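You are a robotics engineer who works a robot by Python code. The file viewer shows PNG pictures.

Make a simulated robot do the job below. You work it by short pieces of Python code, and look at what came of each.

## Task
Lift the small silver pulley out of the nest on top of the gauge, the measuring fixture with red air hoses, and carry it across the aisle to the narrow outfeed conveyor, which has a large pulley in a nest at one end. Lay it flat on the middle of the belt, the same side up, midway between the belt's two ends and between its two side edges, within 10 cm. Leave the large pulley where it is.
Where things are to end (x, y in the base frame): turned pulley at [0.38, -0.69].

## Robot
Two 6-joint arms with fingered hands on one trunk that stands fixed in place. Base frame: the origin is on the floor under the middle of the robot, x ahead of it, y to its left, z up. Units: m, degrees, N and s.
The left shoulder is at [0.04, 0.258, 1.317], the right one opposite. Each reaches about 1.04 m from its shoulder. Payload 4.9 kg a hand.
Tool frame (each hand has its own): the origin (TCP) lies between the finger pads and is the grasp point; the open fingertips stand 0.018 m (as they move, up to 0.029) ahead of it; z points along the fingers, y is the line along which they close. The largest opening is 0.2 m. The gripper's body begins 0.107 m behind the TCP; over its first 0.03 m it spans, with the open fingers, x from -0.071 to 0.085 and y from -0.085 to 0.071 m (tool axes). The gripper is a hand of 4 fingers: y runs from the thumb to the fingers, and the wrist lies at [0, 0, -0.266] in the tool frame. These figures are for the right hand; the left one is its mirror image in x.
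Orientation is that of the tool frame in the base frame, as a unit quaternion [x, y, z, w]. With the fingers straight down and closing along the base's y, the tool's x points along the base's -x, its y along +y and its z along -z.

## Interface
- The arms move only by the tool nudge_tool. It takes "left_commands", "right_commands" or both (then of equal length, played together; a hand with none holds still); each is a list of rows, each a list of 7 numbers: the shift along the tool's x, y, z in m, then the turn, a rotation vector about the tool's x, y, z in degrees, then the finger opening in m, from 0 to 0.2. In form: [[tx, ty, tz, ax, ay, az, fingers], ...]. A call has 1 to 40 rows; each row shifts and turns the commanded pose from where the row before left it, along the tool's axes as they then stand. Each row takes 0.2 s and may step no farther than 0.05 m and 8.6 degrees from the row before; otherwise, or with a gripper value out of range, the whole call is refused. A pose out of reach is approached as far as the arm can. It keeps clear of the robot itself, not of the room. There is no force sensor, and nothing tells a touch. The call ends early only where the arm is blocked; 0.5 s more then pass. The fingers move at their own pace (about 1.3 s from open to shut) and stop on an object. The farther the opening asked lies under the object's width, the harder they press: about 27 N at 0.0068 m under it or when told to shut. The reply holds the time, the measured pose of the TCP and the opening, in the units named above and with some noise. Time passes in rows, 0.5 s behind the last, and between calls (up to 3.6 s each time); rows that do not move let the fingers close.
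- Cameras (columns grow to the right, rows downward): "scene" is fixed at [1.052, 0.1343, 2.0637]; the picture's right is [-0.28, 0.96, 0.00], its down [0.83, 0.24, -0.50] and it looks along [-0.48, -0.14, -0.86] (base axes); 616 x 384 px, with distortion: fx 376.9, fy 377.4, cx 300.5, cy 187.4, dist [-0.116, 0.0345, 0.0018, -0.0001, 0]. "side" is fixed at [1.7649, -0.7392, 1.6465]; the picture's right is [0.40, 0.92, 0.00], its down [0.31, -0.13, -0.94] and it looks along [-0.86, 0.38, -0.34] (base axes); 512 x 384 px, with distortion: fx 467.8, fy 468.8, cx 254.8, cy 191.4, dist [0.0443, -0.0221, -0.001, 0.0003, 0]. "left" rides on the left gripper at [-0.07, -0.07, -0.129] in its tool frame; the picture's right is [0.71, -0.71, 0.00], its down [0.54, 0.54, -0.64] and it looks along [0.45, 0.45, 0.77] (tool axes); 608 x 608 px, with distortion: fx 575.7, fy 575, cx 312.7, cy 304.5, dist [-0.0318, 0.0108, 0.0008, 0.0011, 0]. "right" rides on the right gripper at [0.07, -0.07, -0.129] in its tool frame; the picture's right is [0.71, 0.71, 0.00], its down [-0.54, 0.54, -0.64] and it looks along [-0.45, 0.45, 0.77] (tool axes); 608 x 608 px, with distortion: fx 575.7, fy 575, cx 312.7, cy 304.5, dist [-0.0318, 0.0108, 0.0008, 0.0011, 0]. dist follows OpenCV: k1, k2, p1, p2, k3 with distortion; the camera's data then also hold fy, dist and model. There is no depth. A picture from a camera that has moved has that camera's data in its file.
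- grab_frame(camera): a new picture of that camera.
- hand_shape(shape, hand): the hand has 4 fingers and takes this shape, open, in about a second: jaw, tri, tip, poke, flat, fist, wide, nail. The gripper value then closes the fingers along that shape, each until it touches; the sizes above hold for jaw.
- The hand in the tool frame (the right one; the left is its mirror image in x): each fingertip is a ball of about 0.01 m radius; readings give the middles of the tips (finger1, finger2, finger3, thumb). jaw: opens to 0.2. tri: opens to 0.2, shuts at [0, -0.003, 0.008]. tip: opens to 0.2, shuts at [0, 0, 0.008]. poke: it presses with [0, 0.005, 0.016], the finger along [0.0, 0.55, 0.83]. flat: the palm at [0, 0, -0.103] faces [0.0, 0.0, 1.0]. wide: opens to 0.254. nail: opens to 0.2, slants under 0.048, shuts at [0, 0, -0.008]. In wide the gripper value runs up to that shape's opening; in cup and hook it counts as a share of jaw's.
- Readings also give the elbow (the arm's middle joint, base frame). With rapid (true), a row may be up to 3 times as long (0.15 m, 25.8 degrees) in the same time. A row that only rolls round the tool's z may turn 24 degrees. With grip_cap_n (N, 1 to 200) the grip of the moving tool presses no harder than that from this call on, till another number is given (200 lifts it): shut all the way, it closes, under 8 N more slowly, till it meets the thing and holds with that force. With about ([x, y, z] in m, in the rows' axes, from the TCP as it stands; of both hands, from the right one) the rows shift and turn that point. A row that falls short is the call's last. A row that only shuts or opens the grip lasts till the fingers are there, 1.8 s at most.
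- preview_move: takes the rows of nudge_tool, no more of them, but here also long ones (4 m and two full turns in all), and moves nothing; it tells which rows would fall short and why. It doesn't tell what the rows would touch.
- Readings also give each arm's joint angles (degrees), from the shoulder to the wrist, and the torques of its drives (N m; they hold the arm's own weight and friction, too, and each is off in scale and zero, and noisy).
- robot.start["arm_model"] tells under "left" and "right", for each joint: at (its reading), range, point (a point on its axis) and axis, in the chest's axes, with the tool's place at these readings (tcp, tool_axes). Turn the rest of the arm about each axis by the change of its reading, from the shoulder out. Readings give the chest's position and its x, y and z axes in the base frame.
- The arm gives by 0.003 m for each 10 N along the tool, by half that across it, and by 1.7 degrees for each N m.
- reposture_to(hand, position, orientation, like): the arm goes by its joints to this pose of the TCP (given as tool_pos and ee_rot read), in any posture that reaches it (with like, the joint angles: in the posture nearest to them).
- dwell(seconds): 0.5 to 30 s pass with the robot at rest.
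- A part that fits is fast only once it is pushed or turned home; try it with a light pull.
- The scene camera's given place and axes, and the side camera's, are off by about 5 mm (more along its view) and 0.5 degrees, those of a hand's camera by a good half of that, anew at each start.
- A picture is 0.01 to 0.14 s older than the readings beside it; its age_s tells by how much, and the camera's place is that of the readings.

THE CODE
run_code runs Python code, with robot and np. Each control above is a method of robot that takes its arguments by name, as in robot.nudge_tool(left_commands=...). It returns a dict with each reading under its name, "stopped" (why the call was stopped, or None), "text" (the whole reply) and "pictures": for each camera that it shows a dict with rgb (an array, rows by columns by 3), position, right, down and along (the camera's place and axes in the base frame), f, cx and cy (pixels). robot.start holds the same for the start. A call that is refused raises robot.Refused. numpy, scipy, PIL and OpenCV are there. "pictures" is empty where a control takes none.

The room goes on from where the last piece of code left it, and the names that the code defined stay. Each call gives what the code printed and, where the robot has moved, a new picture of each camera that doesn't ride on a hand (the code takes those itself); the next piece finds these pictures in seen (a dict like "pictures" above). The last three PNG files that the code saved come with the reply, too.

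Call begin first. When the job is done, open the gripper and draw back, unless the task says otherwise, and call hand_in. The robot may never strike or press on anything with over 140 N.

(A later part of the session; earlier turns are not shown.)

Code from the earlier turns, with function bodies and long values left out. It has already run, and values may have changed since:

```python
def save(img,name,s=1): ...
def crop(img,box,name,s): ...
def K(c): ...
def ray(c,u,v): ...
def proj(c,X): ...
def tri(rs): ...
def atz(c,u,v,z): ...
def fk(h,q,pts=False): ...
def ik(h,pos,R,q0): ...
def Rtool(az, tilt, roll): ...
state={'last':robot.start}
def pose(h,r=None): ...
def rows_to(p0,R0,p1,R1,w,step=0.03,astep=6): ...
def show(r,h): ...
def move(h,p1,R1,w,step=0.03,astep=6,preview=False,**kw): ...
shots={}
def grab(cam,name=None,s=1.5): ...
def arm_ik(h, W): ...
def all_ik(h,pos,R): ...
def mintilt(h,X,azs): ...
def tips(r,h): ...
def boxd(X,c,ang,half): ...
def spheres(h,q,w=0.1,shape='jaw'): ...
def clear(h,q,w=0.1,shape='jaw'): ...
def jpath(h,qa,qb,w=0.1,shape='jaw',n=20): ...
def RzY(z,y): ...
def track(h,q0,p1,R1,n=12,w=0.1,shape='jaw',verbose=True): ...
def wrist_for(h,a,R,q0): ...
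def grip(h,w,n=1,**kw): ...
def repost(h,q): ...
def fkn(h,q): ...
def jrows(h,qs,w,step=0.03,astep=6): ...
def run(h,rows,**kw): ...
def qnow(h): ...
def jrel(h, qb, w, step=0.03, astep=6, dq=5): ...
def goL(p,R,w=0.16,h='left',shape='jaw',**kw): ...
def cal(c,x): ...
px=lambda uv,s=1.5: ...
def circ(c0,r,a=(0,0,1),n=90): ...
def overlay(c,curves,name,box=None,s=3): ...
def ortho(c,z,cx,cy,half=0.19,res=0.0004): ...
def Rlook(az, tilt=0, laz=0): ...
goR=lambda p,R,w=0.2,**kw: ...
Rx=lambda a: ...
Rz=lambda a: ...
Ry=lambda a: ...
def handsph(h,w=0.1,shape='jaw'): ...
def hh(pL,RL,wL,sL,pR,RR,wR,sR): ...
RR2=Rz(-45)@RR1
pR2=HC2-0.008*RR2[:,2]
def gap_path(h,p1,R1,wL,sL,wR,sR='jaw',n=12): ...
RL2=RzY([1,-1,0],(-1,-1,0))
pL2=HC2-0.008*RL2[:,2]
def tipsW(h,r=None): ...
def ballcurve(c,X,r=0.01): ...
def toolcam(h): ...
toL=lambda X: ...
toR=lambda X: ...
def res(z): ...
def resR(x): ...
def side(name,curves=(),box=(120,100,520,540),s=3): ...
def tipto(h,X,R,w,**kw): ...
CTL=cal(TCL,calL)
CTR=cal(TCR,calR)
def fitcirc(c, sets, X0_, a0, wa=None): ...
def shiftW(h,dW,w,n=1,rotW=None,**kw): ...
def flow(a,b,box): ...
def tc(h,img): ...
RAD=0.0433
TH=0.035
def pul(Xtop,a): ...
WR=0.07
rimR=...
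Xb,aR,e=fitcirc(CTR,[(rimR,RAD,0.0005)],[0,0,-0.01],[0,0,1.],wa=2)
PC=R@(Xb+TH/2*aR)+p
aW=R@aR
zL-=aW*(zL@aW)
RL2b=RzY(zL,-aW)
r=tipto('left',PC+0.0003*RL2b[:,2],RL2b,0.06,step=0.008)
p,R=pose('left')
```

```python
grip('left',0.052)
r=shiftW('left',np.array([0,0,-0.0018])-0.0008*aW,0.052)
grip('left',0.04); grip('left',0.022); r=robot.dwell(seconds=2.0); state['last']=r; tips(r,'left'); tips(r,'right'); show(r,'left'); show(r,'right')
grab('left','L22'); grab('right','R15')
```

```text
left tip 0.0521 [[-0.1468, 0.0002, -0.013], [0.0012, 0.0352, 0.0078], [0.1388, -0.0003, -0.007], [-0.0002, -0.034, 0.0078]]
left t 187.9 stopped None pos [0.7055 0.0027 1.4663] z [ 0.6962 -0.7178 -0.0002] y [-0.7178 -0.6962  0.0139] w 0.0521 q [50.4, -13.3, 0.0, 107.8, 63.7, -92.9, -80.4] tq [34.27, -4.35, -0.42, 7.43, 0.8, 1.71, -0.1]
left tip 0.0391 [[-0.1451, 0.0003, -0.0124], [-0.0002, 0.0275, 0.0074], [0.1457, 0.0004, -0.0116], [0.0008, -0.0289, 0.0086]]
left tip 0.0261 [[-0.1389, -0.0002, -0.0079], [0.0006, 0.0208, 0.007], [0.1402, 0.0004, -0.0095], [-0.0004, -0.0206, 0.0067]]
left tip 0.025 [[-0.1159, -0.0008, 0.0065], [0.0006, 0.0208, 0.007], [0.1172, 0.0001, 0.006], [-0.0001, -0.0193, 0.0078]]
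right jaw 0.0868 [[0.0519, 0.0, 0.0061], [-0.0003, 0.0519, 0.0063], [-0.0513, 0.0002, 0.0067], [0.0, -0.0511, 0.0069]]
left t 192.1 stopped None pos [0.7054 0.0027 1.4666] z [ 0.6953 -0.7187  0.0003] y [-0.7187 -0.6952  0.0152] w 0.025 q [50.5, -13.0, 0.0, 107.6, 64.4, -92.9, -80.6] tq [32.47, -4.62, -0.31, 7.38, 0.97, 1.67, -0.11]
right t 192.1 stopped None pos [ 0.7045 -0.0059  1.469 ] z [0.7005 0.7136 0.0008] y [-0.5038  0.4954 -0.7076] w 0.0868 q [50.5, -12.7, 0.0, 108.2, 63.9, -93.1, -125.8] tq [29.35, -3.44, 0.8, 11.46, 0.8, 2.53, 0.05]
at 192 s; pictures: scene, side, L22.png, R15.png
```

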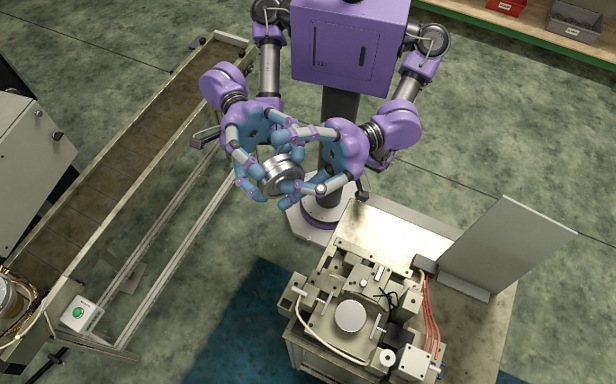

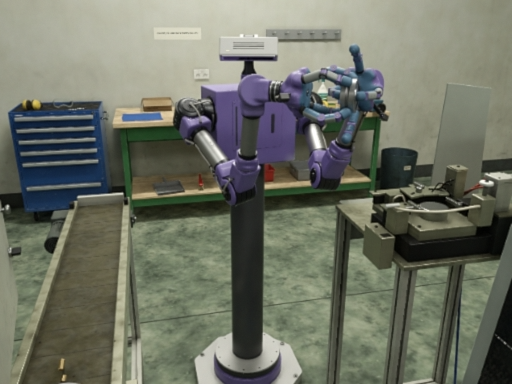

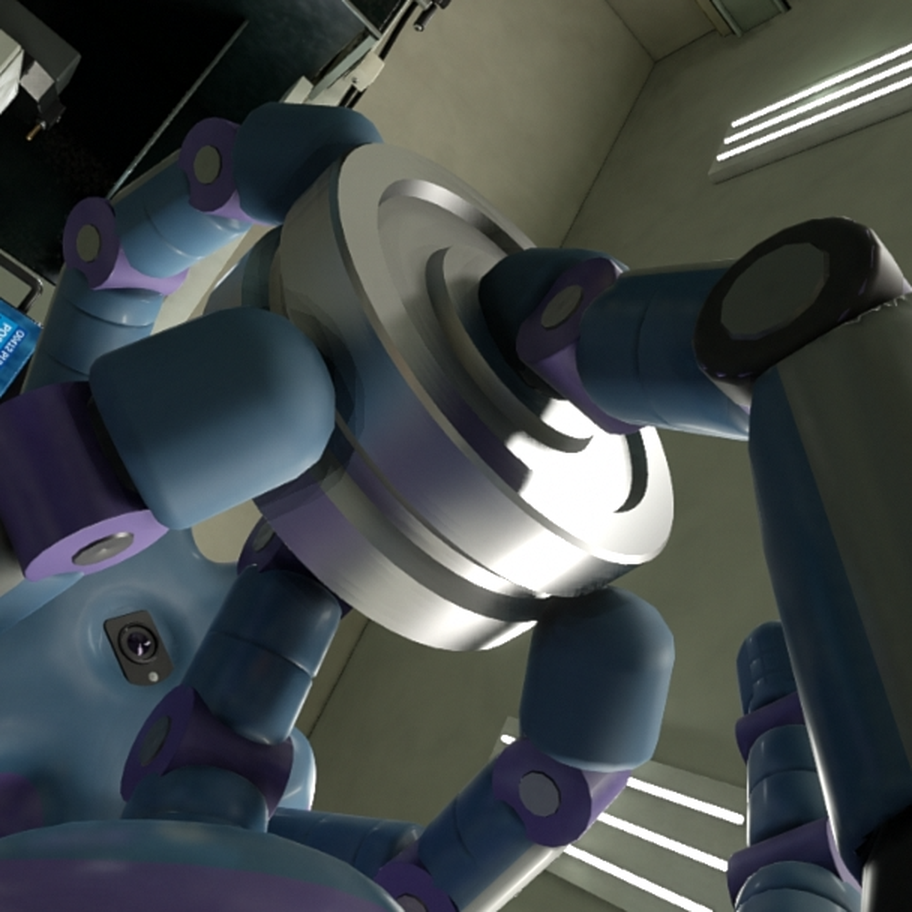

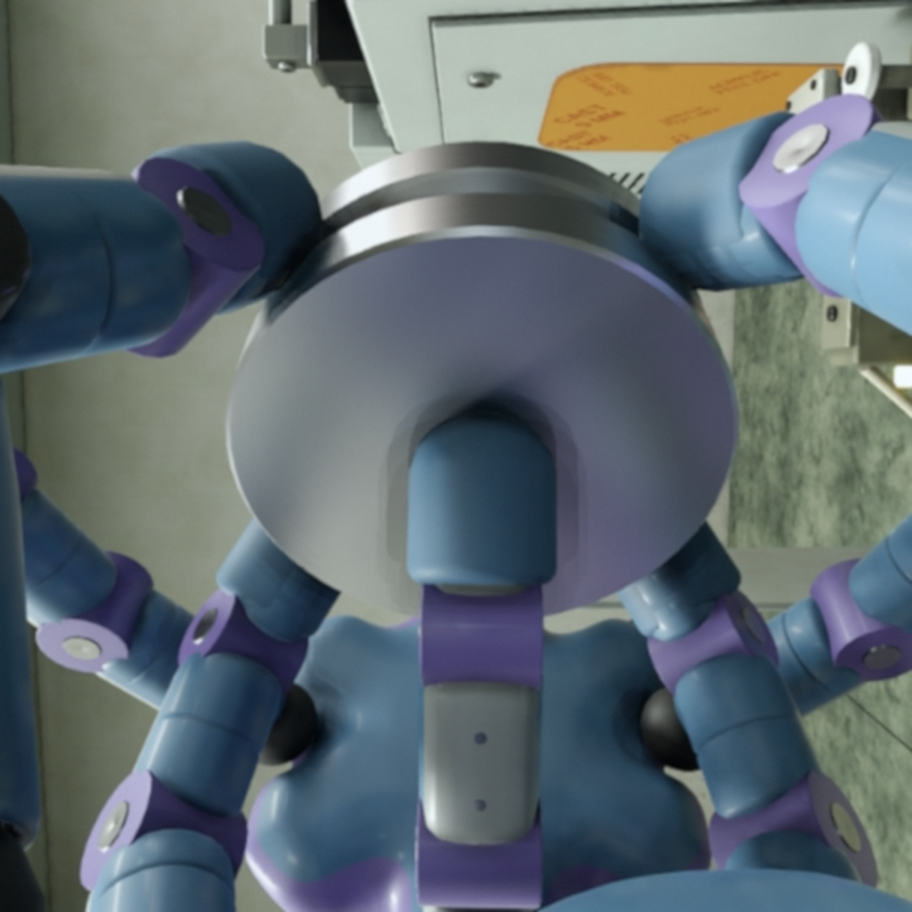

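```python
WL=0.008
grip('left',WL); r=robot.dwell(seconds=2.0); state['last']=r; tips(r,'left'); tips(r,'right'); show(r,'left'); show(r,'right')
grab('left','L23'); grab('right','R16'); print(flow(shots['R15'],shots['R16'],(200,100,440,260)))
```

```text
left tip 0.0246 [[-0.1168, 0.0, 0.0058], [0.0001, 0.0191, 0.0072], [0.1175, -0.001, 0.0061], [-0.0002, -0.0183, 0.0062]]
left tip 0.0251 [[-0.1156, 0.0, 0.0062], [0.0001, 0.0191, 0.0072], [0.1147, 0.0002, 0.0059], [-0.0002, -0.0183, 0.0062]]
right jaw 0.087 [[0.0518, -0.0004, 0.0071], [0.0002, 0.0521, 0.0075], [-0.0513, 0.0002, 0.0067], [0.0, -0.0511, 0.0069]]
left t 194.8 stopped None pos [0.7054 0.0027 1.4666] z [ 0.6894 -0.7244  0.    ] y [-0.7244 -0.6893  0.0108] w 0.0251 q [50.6, -12.7, 0.0, 107.5, 64.9, -92.8, -80.7] tq [33.01, -4.64, -0.26, 7.72, 0.86, 1.67, 0.07]
right t 194.8 stopped None pos [ 0.7052 -0.0076  1.4677] z [ 0.6964  0.7177 -0.0002] y [-0.5071  0.4919 -0.7078] w 0.087 q [50.7, -12.4, 0.0, 108.0, 64.5, -93.2, -125.7] tq [29.98, -3.26, 0.73, 11.36, 0.45, 2.61, 0.06]
((-0.07962306230763261, -0.8275965016778173), 0.7547892612218857)
at 195 s; pictures: scene, side, L23.png, R16.png
```

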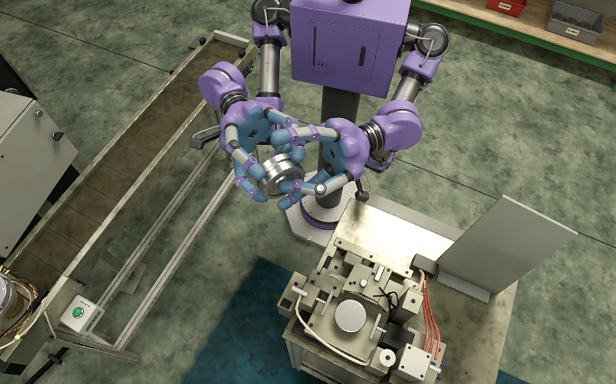

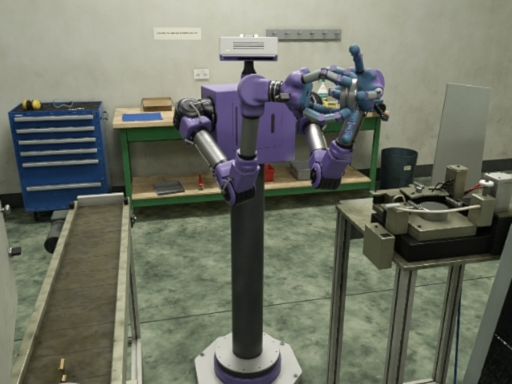

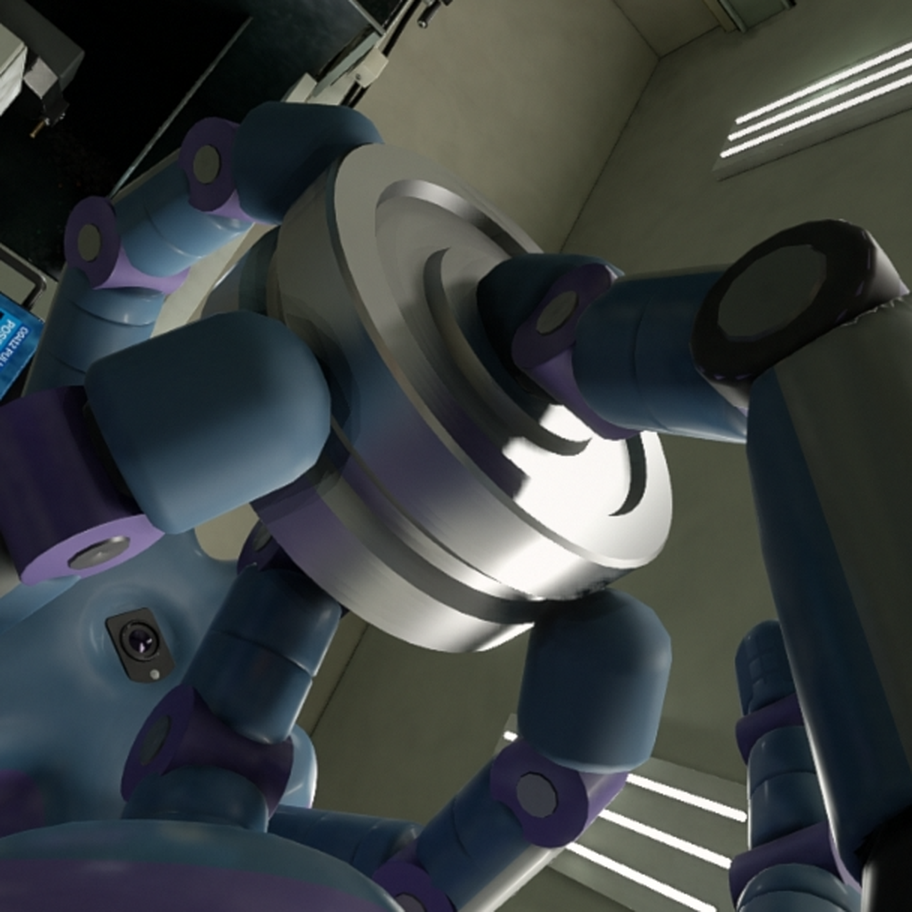

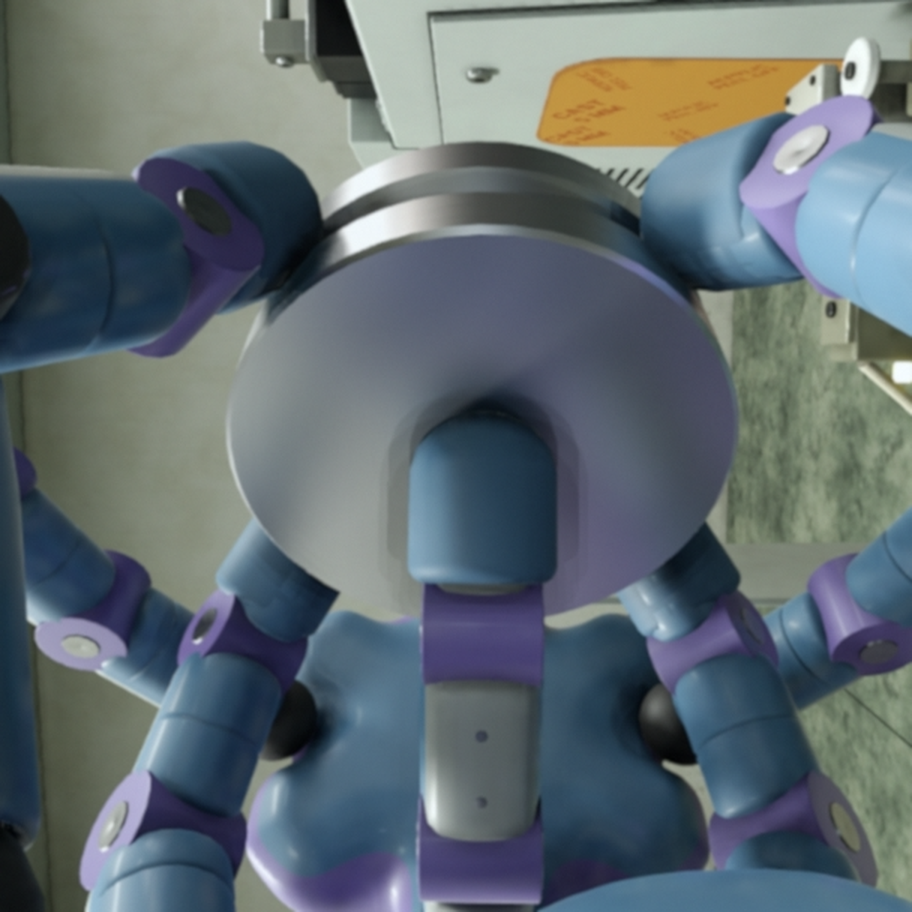

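```python
grip('right',0.092); r=robot.dwell(seconds=1.0); state['last']=r; tips(r,'left'); tips(r,'right'); show(r,'left'); show(r,'right')
grab('left','L24'); grab('right','R17'); print(flow(shots['L23'],shots['L24'],(220,100,460,420)))
```

```text
right jaw 0.0915 [[0.056, 0.0007, 0.0077], [0.0005, 0.0562, 0.0082], [-0.0533, -0.0005, 0.0068], [0.0005, -0.0533, 0.0067]]
left tip 0.0241 [[-0.1144, 0.0004, 0.007], [-0.0001, 0.0194, 0.0071], [0.1148, 0.0002, 0.0077], [-0.0002, -0.0183, 0.0062]]
right jaw 0.0914 [[0.0552, 0.0003, 0.0075], [0.0001, 0.0552, 0.0062], [-0.0533, -0.0005, 0.0068], [0.0005, -0.0533, 0.0067]]
left t 196.9 stopped None pos [0.705  0.0023 1.466 ] z [ 0.6975 -0.7165 -0.001 ] y [-0.7164 -0.6975  0.0158] w 0.0241 q [50.4, -13.3, 0.0, 107.8, 63.8, -93.0, -80.4] tq [35.94, -5.12, -0.53, 9.02, 1.02, 2.76, -0.12]
right t 196.9 stopped None pos [ 0.7056 -0.0077  1.4679] z [0.7057 0.7085 0.0033] y [-0.4984  0.4996 -0.7085] w 0.0914 q [50.3, -13.0, 0.0, 108.4, 63.3, -92.8, -126.0] tq [26.29, -3.62, 0.77, 10.23, 0.43, 1.87, 0.07]
((0.2039861125271898, -0.04970438646913067), 0.09430472582578658)
at 197 s; pictures: scene, side, L24.png, R17.png
```

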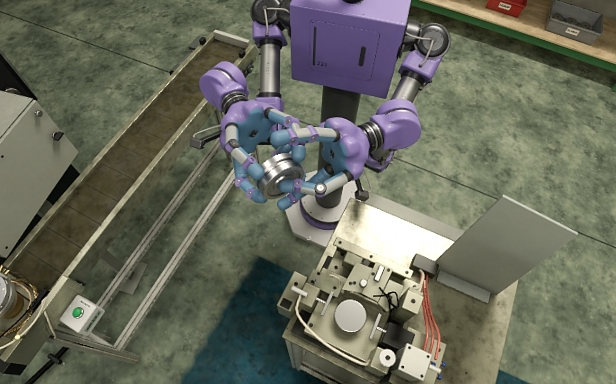

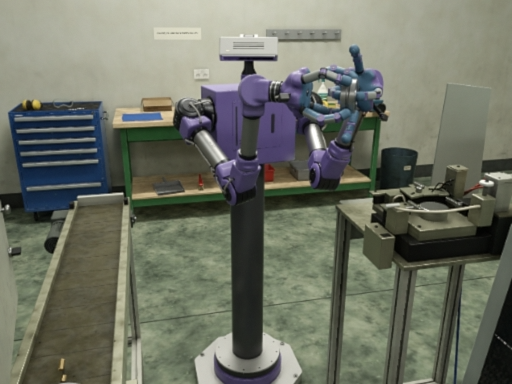

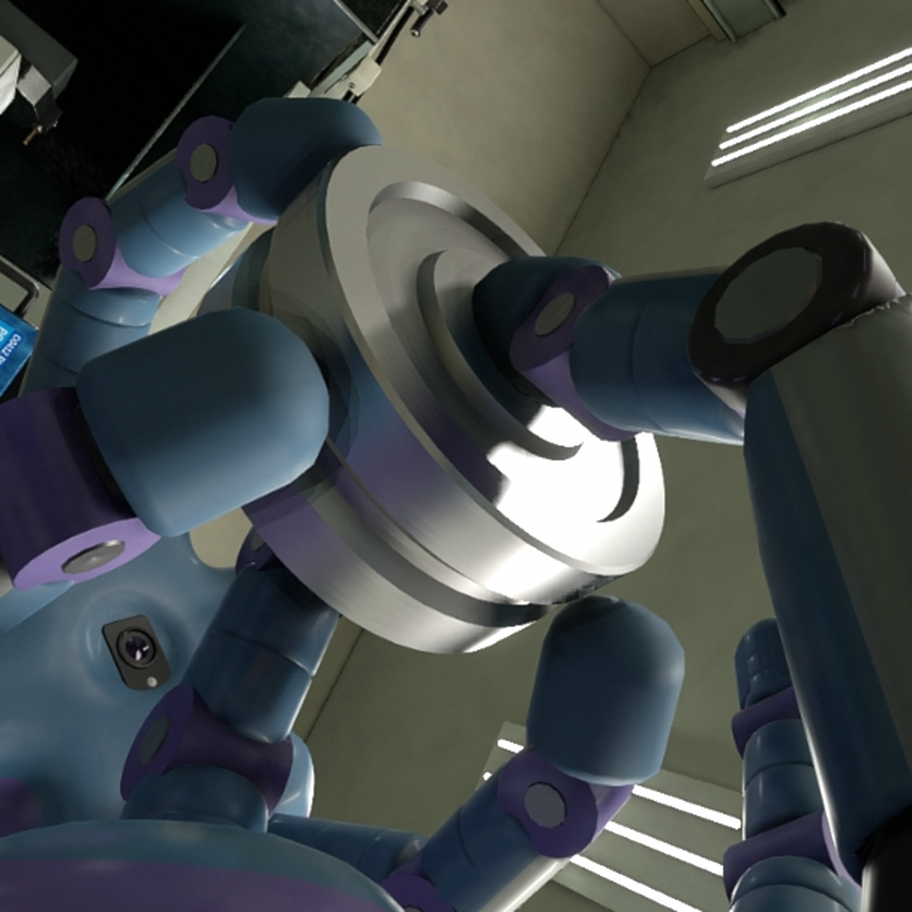

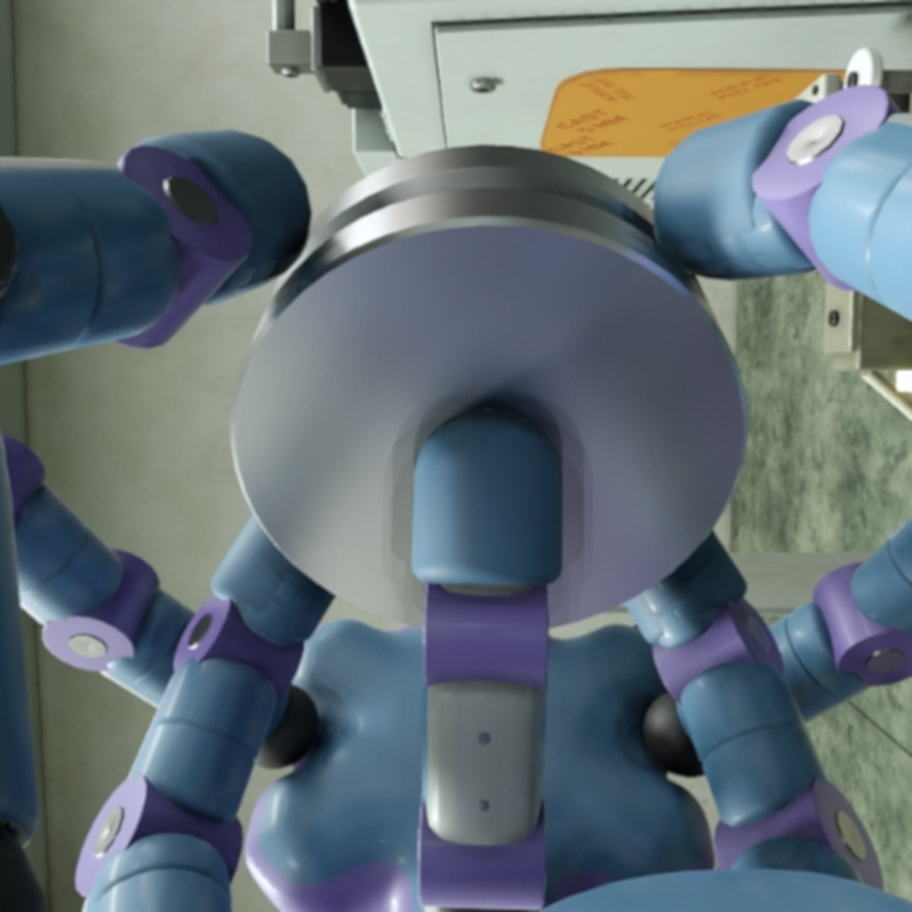

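```python
grip('right',0.112); c1=grab('left','L25')
r=robot.dwell(seconds=2.0); state['last']=r; tips(r,'left'); tips(r,'right'); show(r,'left'); show(r,'right')
c2=grab('left','L26'); grab('right','R18'); print(flow(c1,c2,(220,100,460,420)),flow(shots['L24'],c2,(220,100,460,420)))
```

```text
right jaw 0.1118 [[0.0661, -0.0006, 0.0078], [-0.0002, 0.0666, 0.0073], [-0.0651, 0.0003, 0.0077], [-0.0002, -0.0644, 0.0077]]
left tip 0.0241 [[-0.1144, 0.0004, 0.007], [-0.0003, 0.02, 0.0068], [0.1148, 0.0002, 0.0077], [-0.0002, -0.0183, 0.0062]]
right jaw 0.1118 [[0.0661, -0.0006, 0.0078], [-0.0002, 0.0666, 0.0073], [-0.0651, 0.0003, 0.0077], [-0.0006, -0.0667, 0.0084]]
left t 199.6 stopped None pos [0.705  0.0024 1.4655] z [ 0.6975 -0.7165 -0.001 ] y [-0.7164 -0.6975  0.0158] w 0.0241 q [50.4, -13.3, 0.0, 107.8, 63.8, -93.0, -80.4] tq [38.07, -5.14, -0.22, 10.05, 1.35, 3.35, -0.15]
right t 199.6 stopped None pos [ 0.7059 -0.0079  1.4681] z [0.7057 0.7085 0.0033] y [-0.4984  0.4996 -0.7085] w 0.1118 q [50.4, -13.0, 0.0, 108.4, 63.3, -92.8, -125.9] tq [25.83, -3.06, 0.88, 8.24, 0.28, 1.38, 0.12]
((-0.02672111763344276, -0.00898929575157581), 1.0134186969945829) ((-0.7525275163892928, -0.5699477114188483), 0.8308338179190954)
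at 200 s; pictures: scene, side, L25.png, L26.png, R18.png
```

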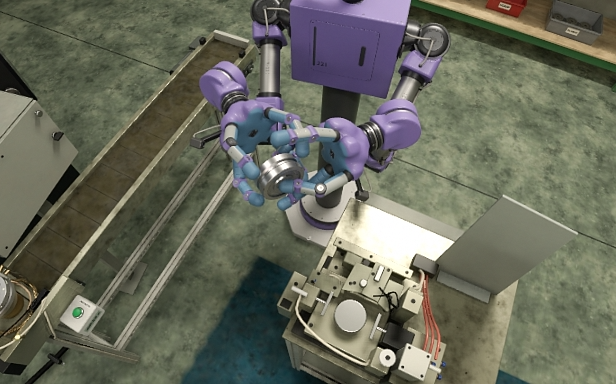

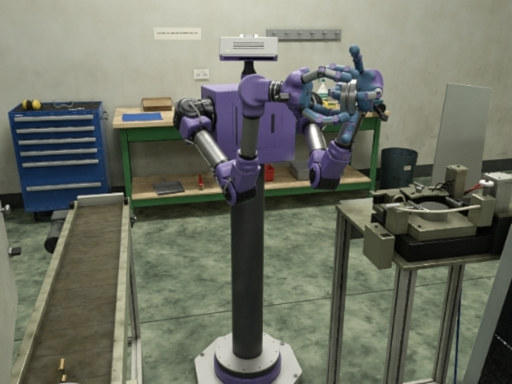

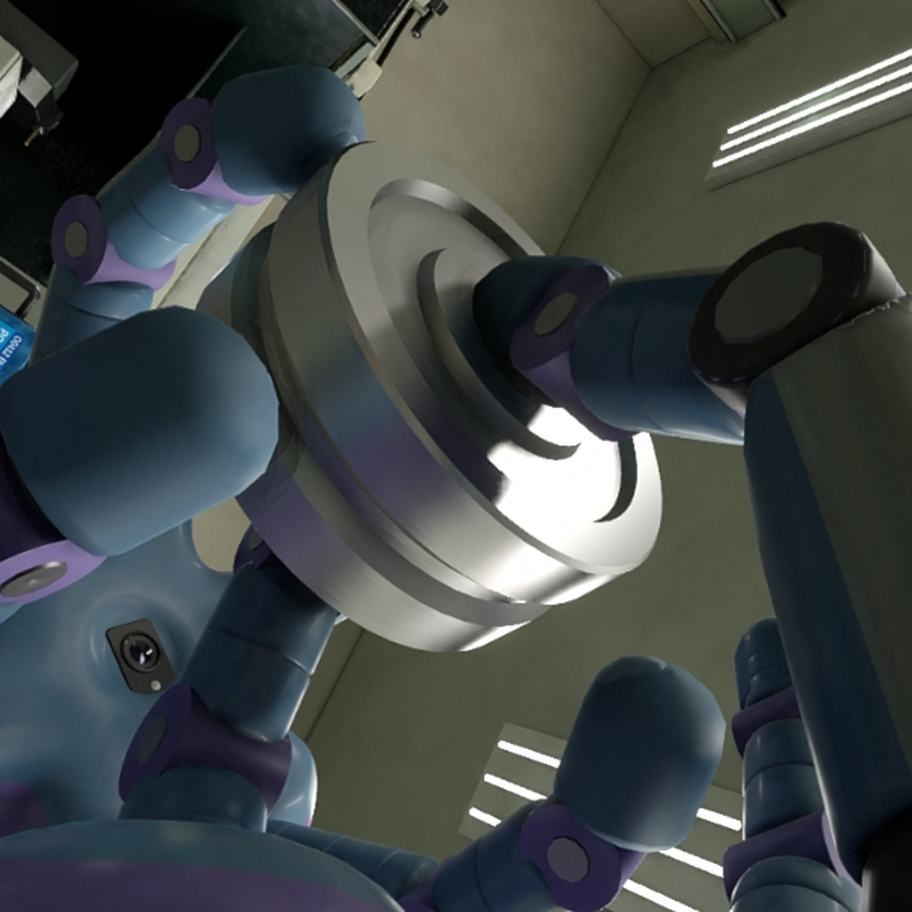

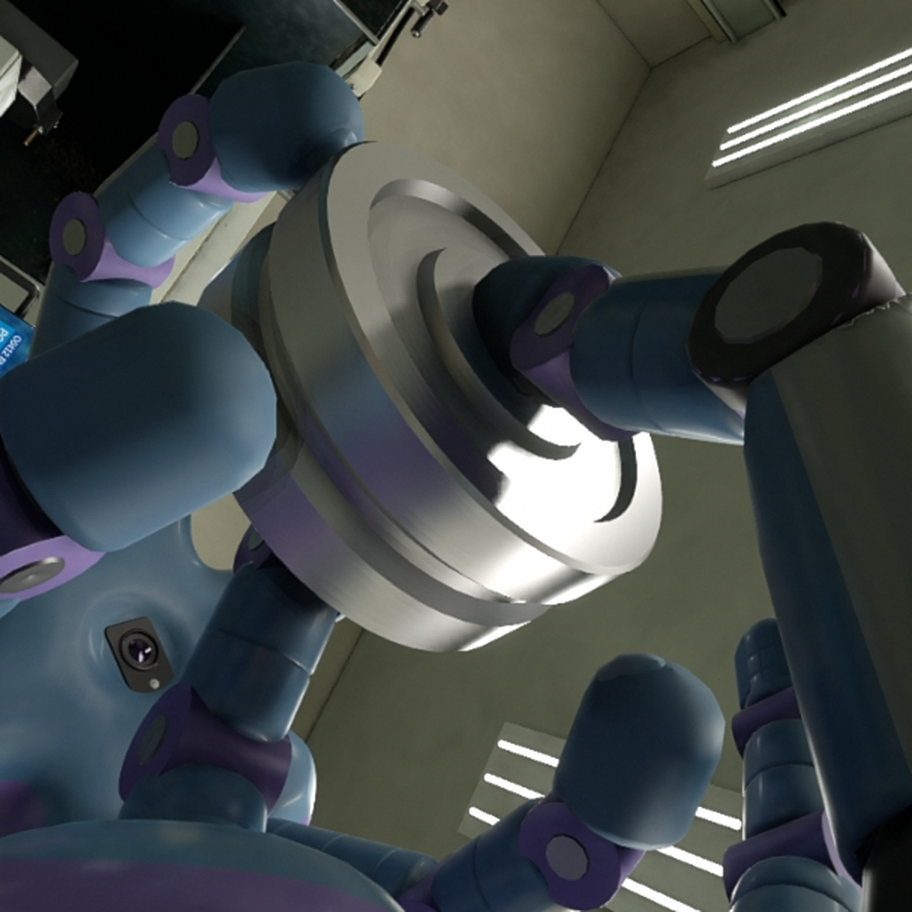

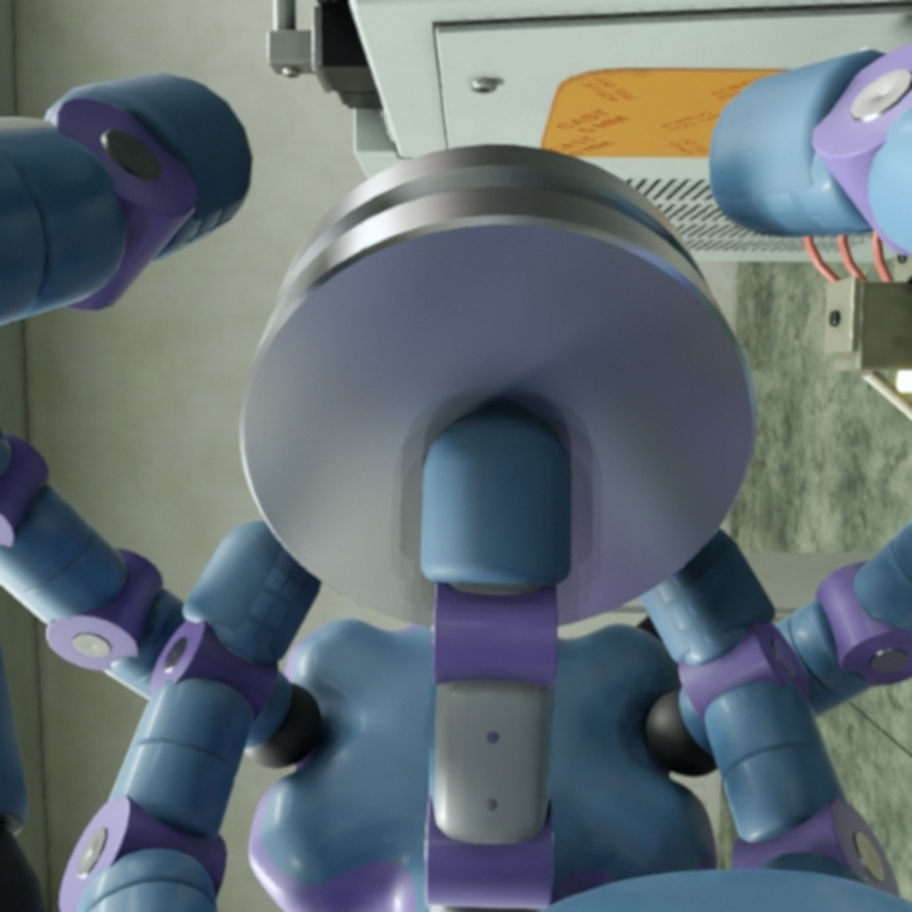

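```python
pRh,RRh=pose('right')
r=shiftW('right',-0.05*RRh[:,2],0.112,n=7)
r=goR(pRh-0.20*RRh[:,2],RRh,0.112,step=0.02)
p,R=pose('left')
g=min(hh(p,R@Rz(-t),0.025,'tip',*pose('right'),0.112,'jaw') for t in range(0,181,10)); print('gap',g)
assert g>0.02
r=run('left',[[0,0,0,0,0,-4.5,WL]]*20); tips(r,'left'); c=grab('left','L27'); print(flow(shots['L26'],c,(220,100,460,420)))
if abs(r['left_width']-0.024)<0.004:
    r=run('left',[[0,0,0,0,0,-4.5,WL]]*20); tips(r,'left'); c=grab('left','L28'); print(flow(shots['L26'],c,(220,100,460,420)))
    grab('right','R19')
```

```text
right t 201.5 stopped None pos [ 0.6684 -0.0401  1.4689] z [0.7057 0.7085 0.0033] y [-0.4984  0.4996 -0.7085] w 0.1119 q [48.4, -7.3, 0.0, 115.6, 69.5, -96.7, -119.6] tq [25.25, -1.1, 1.22, 7.17, 0.24, 1.39, 0.0]
track end [  41.   36.    0.  131.   91.  -76. -106.] err 0.0000 maxstep 6 {'conv': 0.15, 'trunk': 0.04, 'col': 0.14}
right t 203.6 stopped None pos [ 0.5663 -0.1498  1.4685] z [0.7067 0.7075 0.0033] y [-0.4969  0.4996 -0.7095] w 0.1119 q [41.2, 36.2, 0.0, 131.3, 90.7, -76.1, -105.8] tq [18.93, 5.86, 0.95, 2.39, -0.28, 1.26, 0.0]
gap 0.04087712756506655
left t 208.5 stopped None pos [0.7043 0.0014 1.4669] z [ 0.7    -0.7141  0.003 ] y [0.0086 0.0127 0.9999] w 0.0242 q [50.1, -13.8, 0.0, 108.1, 62.9, -92.7, 9.4] tq [38.5, -5.97, -0.04, 10.03, 1.22, 3.32, -0.03]
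left tip 0.0242 [[-0.1144, 0.0004, 0.007], [-0.0002, 0.0195, 0.0071], [0.1134, 0.0007, 0.0076], [-0.0002, -0.0183, 0.0062]]
((0.4633399773620539, -0.7400966796232922), 0.018643067280451456)
left t 213.0 stopped None pos [0.7045 0.0019 1.4671] z [ 0.6985 -0.7156  0.0017] y [ 0.7155  0.6983 -0.0223] w 0.0237 q [50.3, -13.5, 0.0, 107.9, 63.4, -92.7, 99.7] tq [37.37, -5.1, -0.5, 10.16, 1.3, 3.49, -0.01]
left tip 0.0237 [[-0.1152, -0.0005, 0.0059], [-0.0002, 0.0195, 0.0071], [0.1157, 0.0004, 0.0077], [-0.0002, -0.0183, 0.0062]]
((-2.191353306144947, -134.65505978062515), -0.003279899557431539)
at 213 s; pictures: scene, side, L27.png, L28.png, R19.png
```

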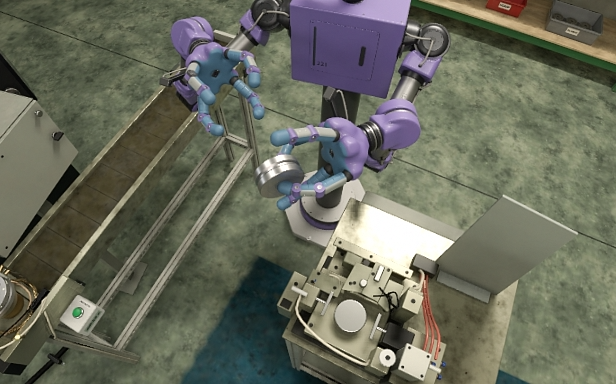

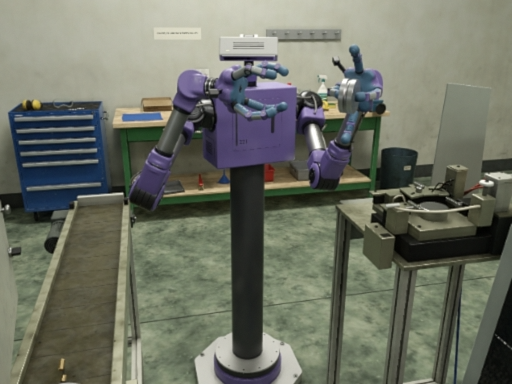

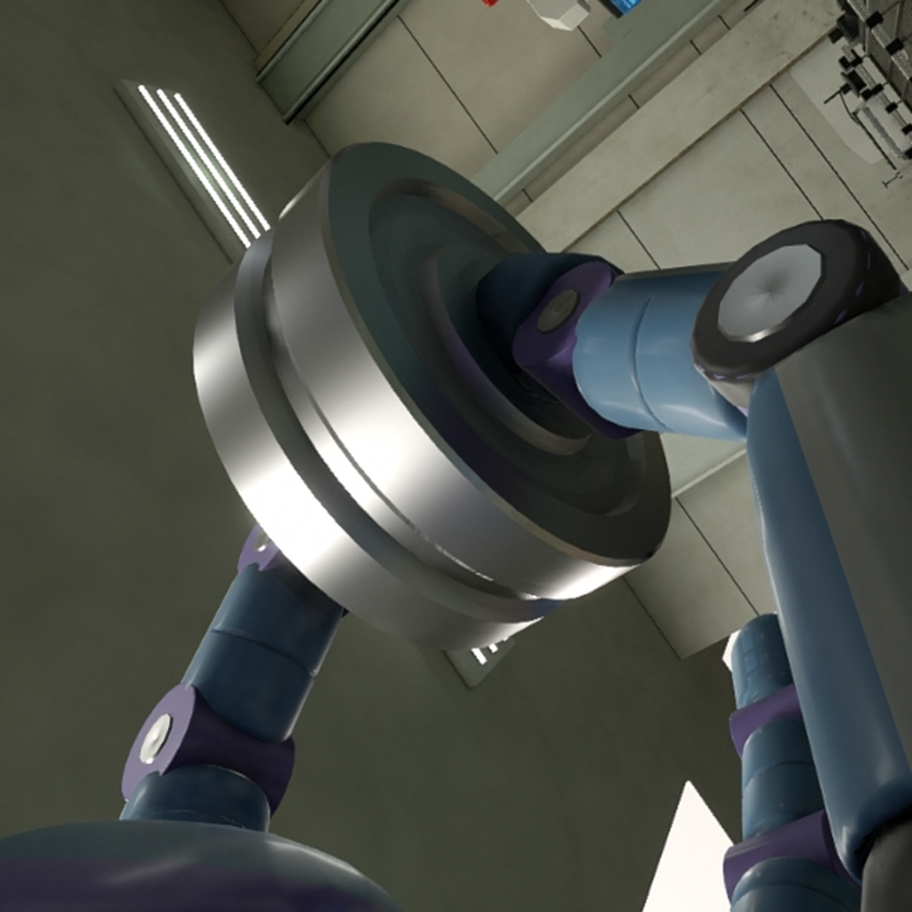

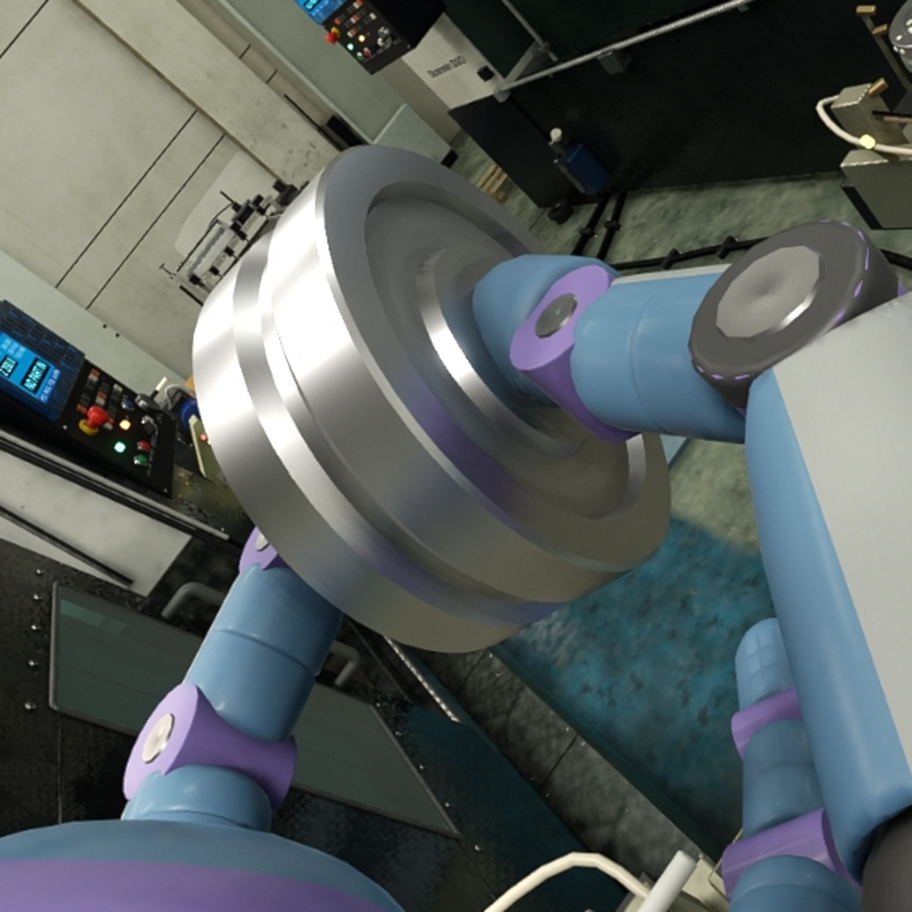

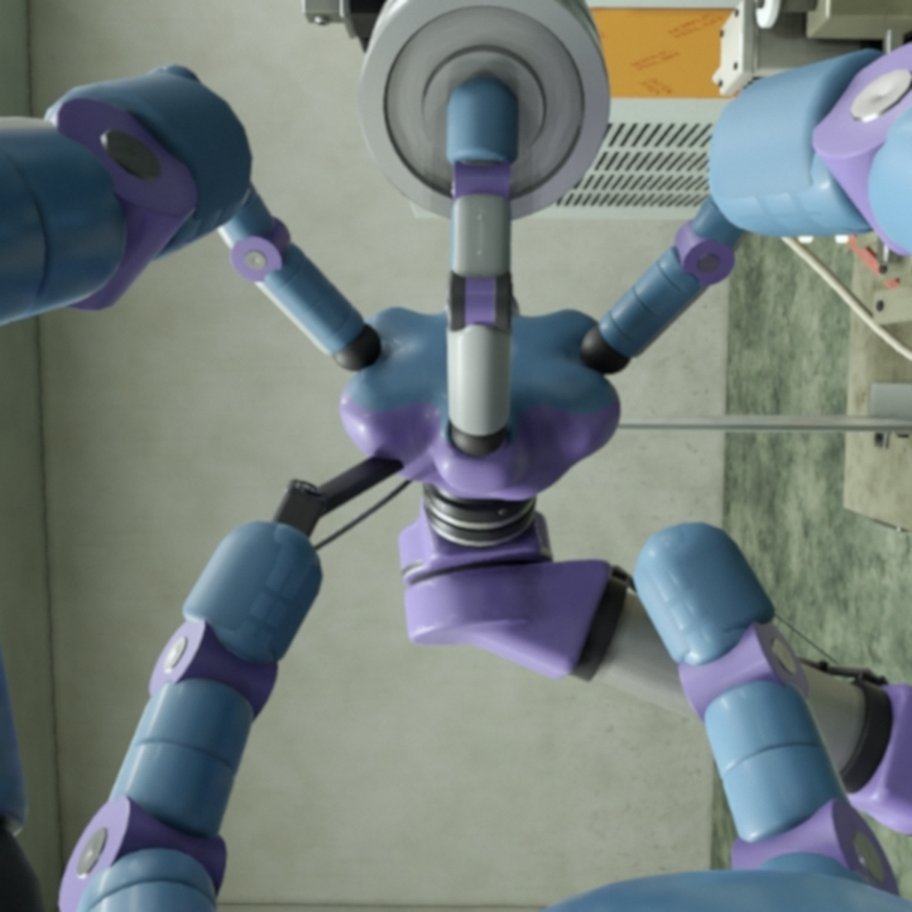

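```python
p,R=pose('left'); PC=p+R@np.array([0,0.0005,0.0065]); bW=R[:,1].copy(); print(PC,bW)
LEAN=9
def Rgrasp(bW,lean=LEAN):
    zL=pose('left')[1][:,2]; c=zL-bW*(zL@bW); c/=np.linalg.norm(c); d=np.cross(bW,c)
    z=bW*np.cos(np.radians(lean))+d*np.sin(np.radians(lean)); d2=np.cross(z,c)
    return np.stack([(c+d2)/2**.5,(d2-c)/2**.5,z],1)
RR3=Rgrasp(bW); print(RR3,RR2)
tip3=PC-0.003*bW
for s_ in [0.1,0.06,0.04,0.02,0]:
    print(s_,[round(hh(p,R,wl,sl,tip3-(0.008+s_)*RR3[:,2],RR3,wr,'jaw'),3) for wl,sl,wr in [(0.02,'tip',0.112),(0.02,'tip',0.085),(0.055,'tip',0.085)]])
r=goR(tip3-0.13*RR3[:,2],RR3,0.112,step=0.02,astep=3)
r=goR(tip3-0.058*RR3[:,2],RR3,0.112,step=0.012)
grab('right','R20'); p,R=pose('right')
overlay(tc('right',shots['R20']),pul((PC-TH/2*bW-p)@R,-R.T@bW),'R20.png',s=2)
```

```text
[ 0.7094 -0.0024  1.4671] [ 0.7155  0.6983 -0.0223]
[[ 0.4045 -0.5834  0.7043]
 [-0.595   0.417   0.6871]
 [-0.6945 -0.697  -0.1784]] [[ 0.5    -0.5     0.7071]
 [-0.5     0.5     0.7071]
 [-0.7071 -0.7071  0.    ]]
0.1 [np.float64(0.038), np.float64(0.035), np.float64(0.024)]
0.06 [np.float64(0.018), np.float64(0.011), np.float64(0.006)]
0.04 [np.float64(0.018), np.float64(0.009), np.float64(0.01)]
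0.02 [np.float64(0.023), np.float64(0.014), np.float64(0.017)]
0 [np.float64(0.026), np.float64(0.021), np.float64(0.021)]
track end [  57.    5.    0.  119.   88. -118.  -96.] err 0.0000 maxstep 5 {'trunk': 0.07}
right t 214.2 stopped None pos [ 0.6146 -0.0952  1.4914] z [ 0.6998  0.6925 -0.1754] y [-0.5864  0.4166 -0.6947] w 0.1119 q [57.2, 5.8, 0.0, 119.0, 89.0, -117.3, -96.2] tq [23.42, 0.51, 0.8, 4.39, -0.22, 1.15, 0.05]
track end [  57.   -7.    0.  112.   75. -115. -107.] err 0.0000 maxstep 1 {'trunk': 0.04, 'col': 0.14}
right t 216.0 stopped None pos [ 0.6661 -0.0464  1.4753] z [ 0.7051  0.6856 -0.1811] y [-0.5828  0.4148 -0.6987] w 0.1119 q [56.7, -6.9, 0.0, 112.1, 74.9, -115.0, -107.0] tq [23.97, -1.34, -0.03, 6.76, 0.04, 1.29, -0.09]
at 216 s; pictures: scene, side, R20.png
```

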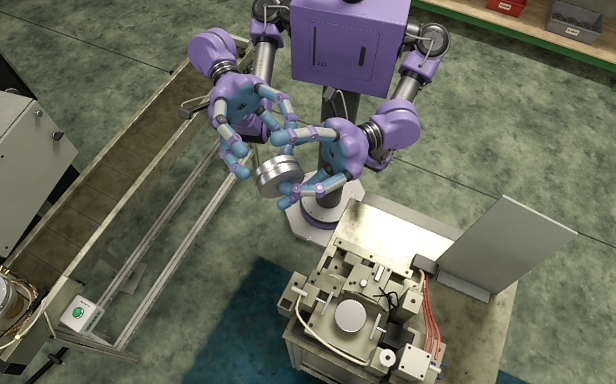

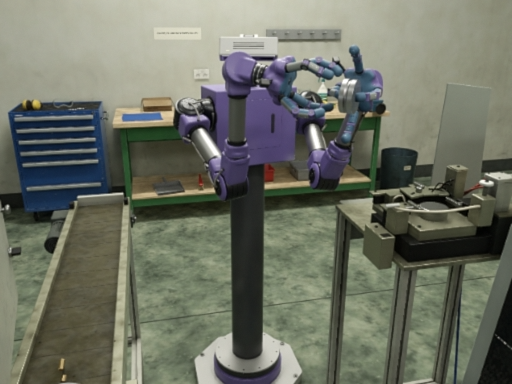

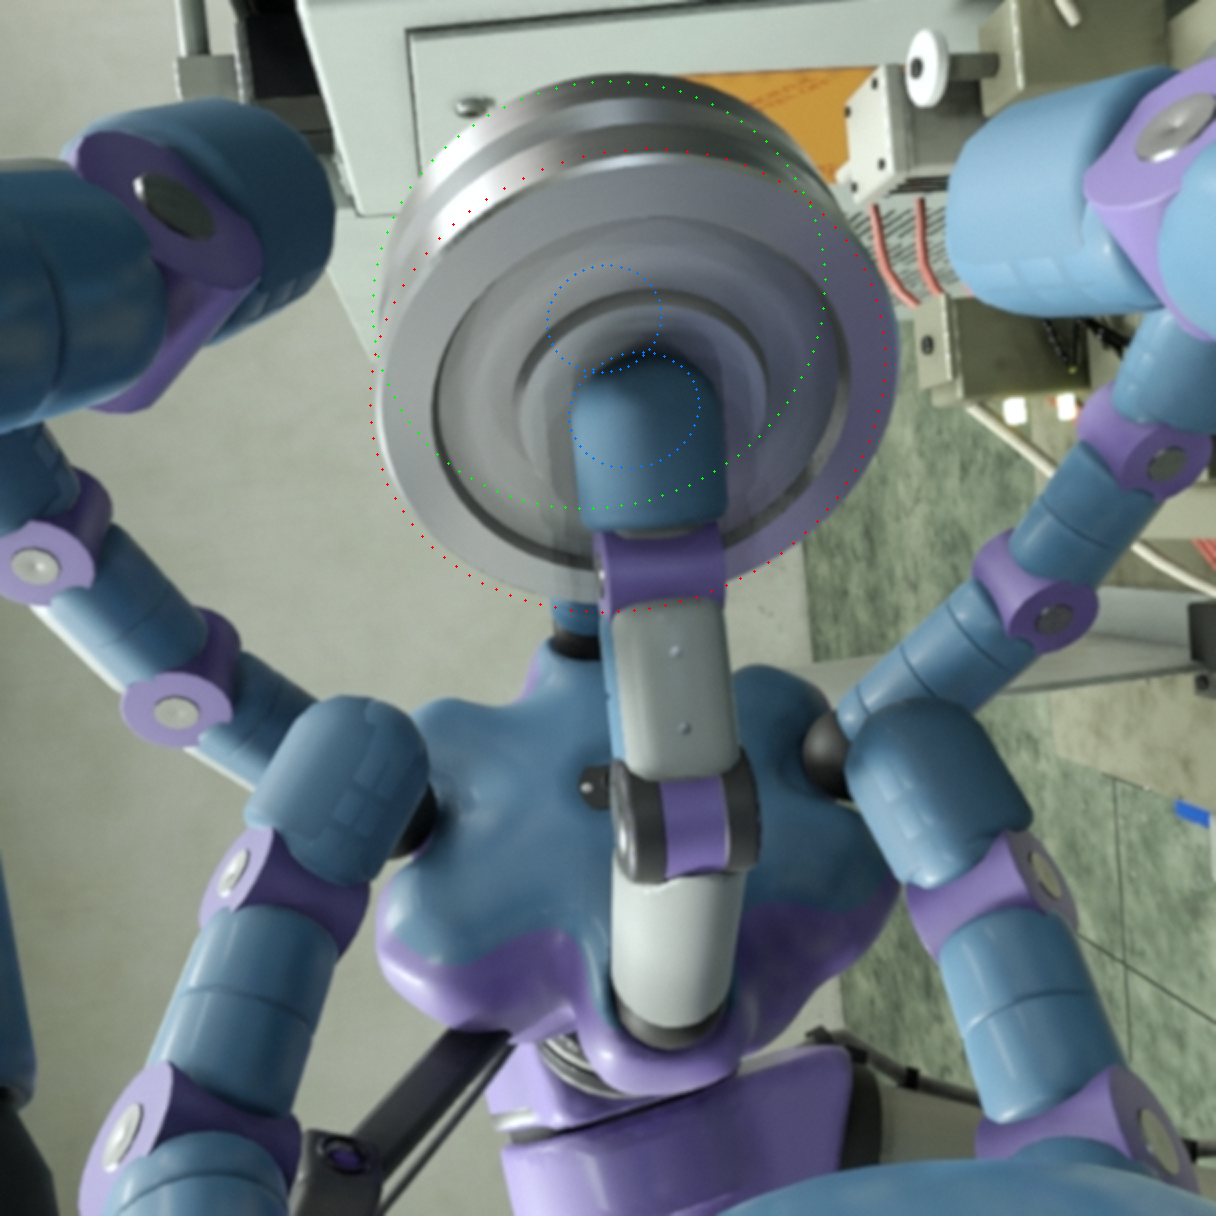

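```python
rimR=[px(p,2) for p in [(376,410),(390,330),(440,250),(520,190),(600,160),(660,153),(740,162),(820,205),(880,280),(900,360),(885,440),(840,515),(770,567),(540,600),(460,565),(400,495)]]
far=[px(p,2) for p in [(430,160),(480,115),(550,83),(630,72),(700,80),(760,112)]]
p,R=pose('right')
Xt,aR,e=fitcirc(CTR,[(rimR,RAD,0.0007),(far,RAD,TH-0.001)],(PC-TH/2*bW-p)@R,R.T@bW,wa=3); print(Xt,aR,e)
PC2=R@(Xt+TH/2*aR)+p; bW2=R@aR; print(PC2,PC,bW2,bW)
overlay(tc('right',shots['R20']),pul(Xt,-aR),'a.png',(150,10,490,330),3)
rimL=[px(p) for p in [(320,200),(335,160),(375,146),(440,167),(500,210),(660,440),(670,510),(655,553),(610,565),(540,545),(470,485),(400,400),(345,300)]]
botL=[px(p) for p in [(193,350),(205,430),(250,520),(330,603),(400,643),(460,653)]]
pl,Rl=pose('left')
Xl,al,e=fitcirc(CTL,[(rimL,RAD,0.0007),(botL,RAD,TH-0.001)],(PC-TH/2*bW-pl)@Rl,Rl.T@bW,wa=3); print(Xl,al,e,Rl@(Xl+TH/2*al)+pl,Rl@al)
```

```text
[0.0011 0.0008 0.0402] [-0.0577 -0.1501  0.987 ] 1.0154598375432005
[ 0.7078 -0.0078  1.4661] [ 0.7094 -0.0024  1.4671] [ 0.7601  0.649  -0.0339] [ 0.7155  0.6983 -0.0223]
[-0.0003 -0.0177  0.0036] [-0.0051  0.9982  0.0602] 1.1298631223600524 [ 0.7092 -0.0015  1.4665] [ 0.7572  0.6531 -0.012 ]
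at 216 s; pictures: a.png
```

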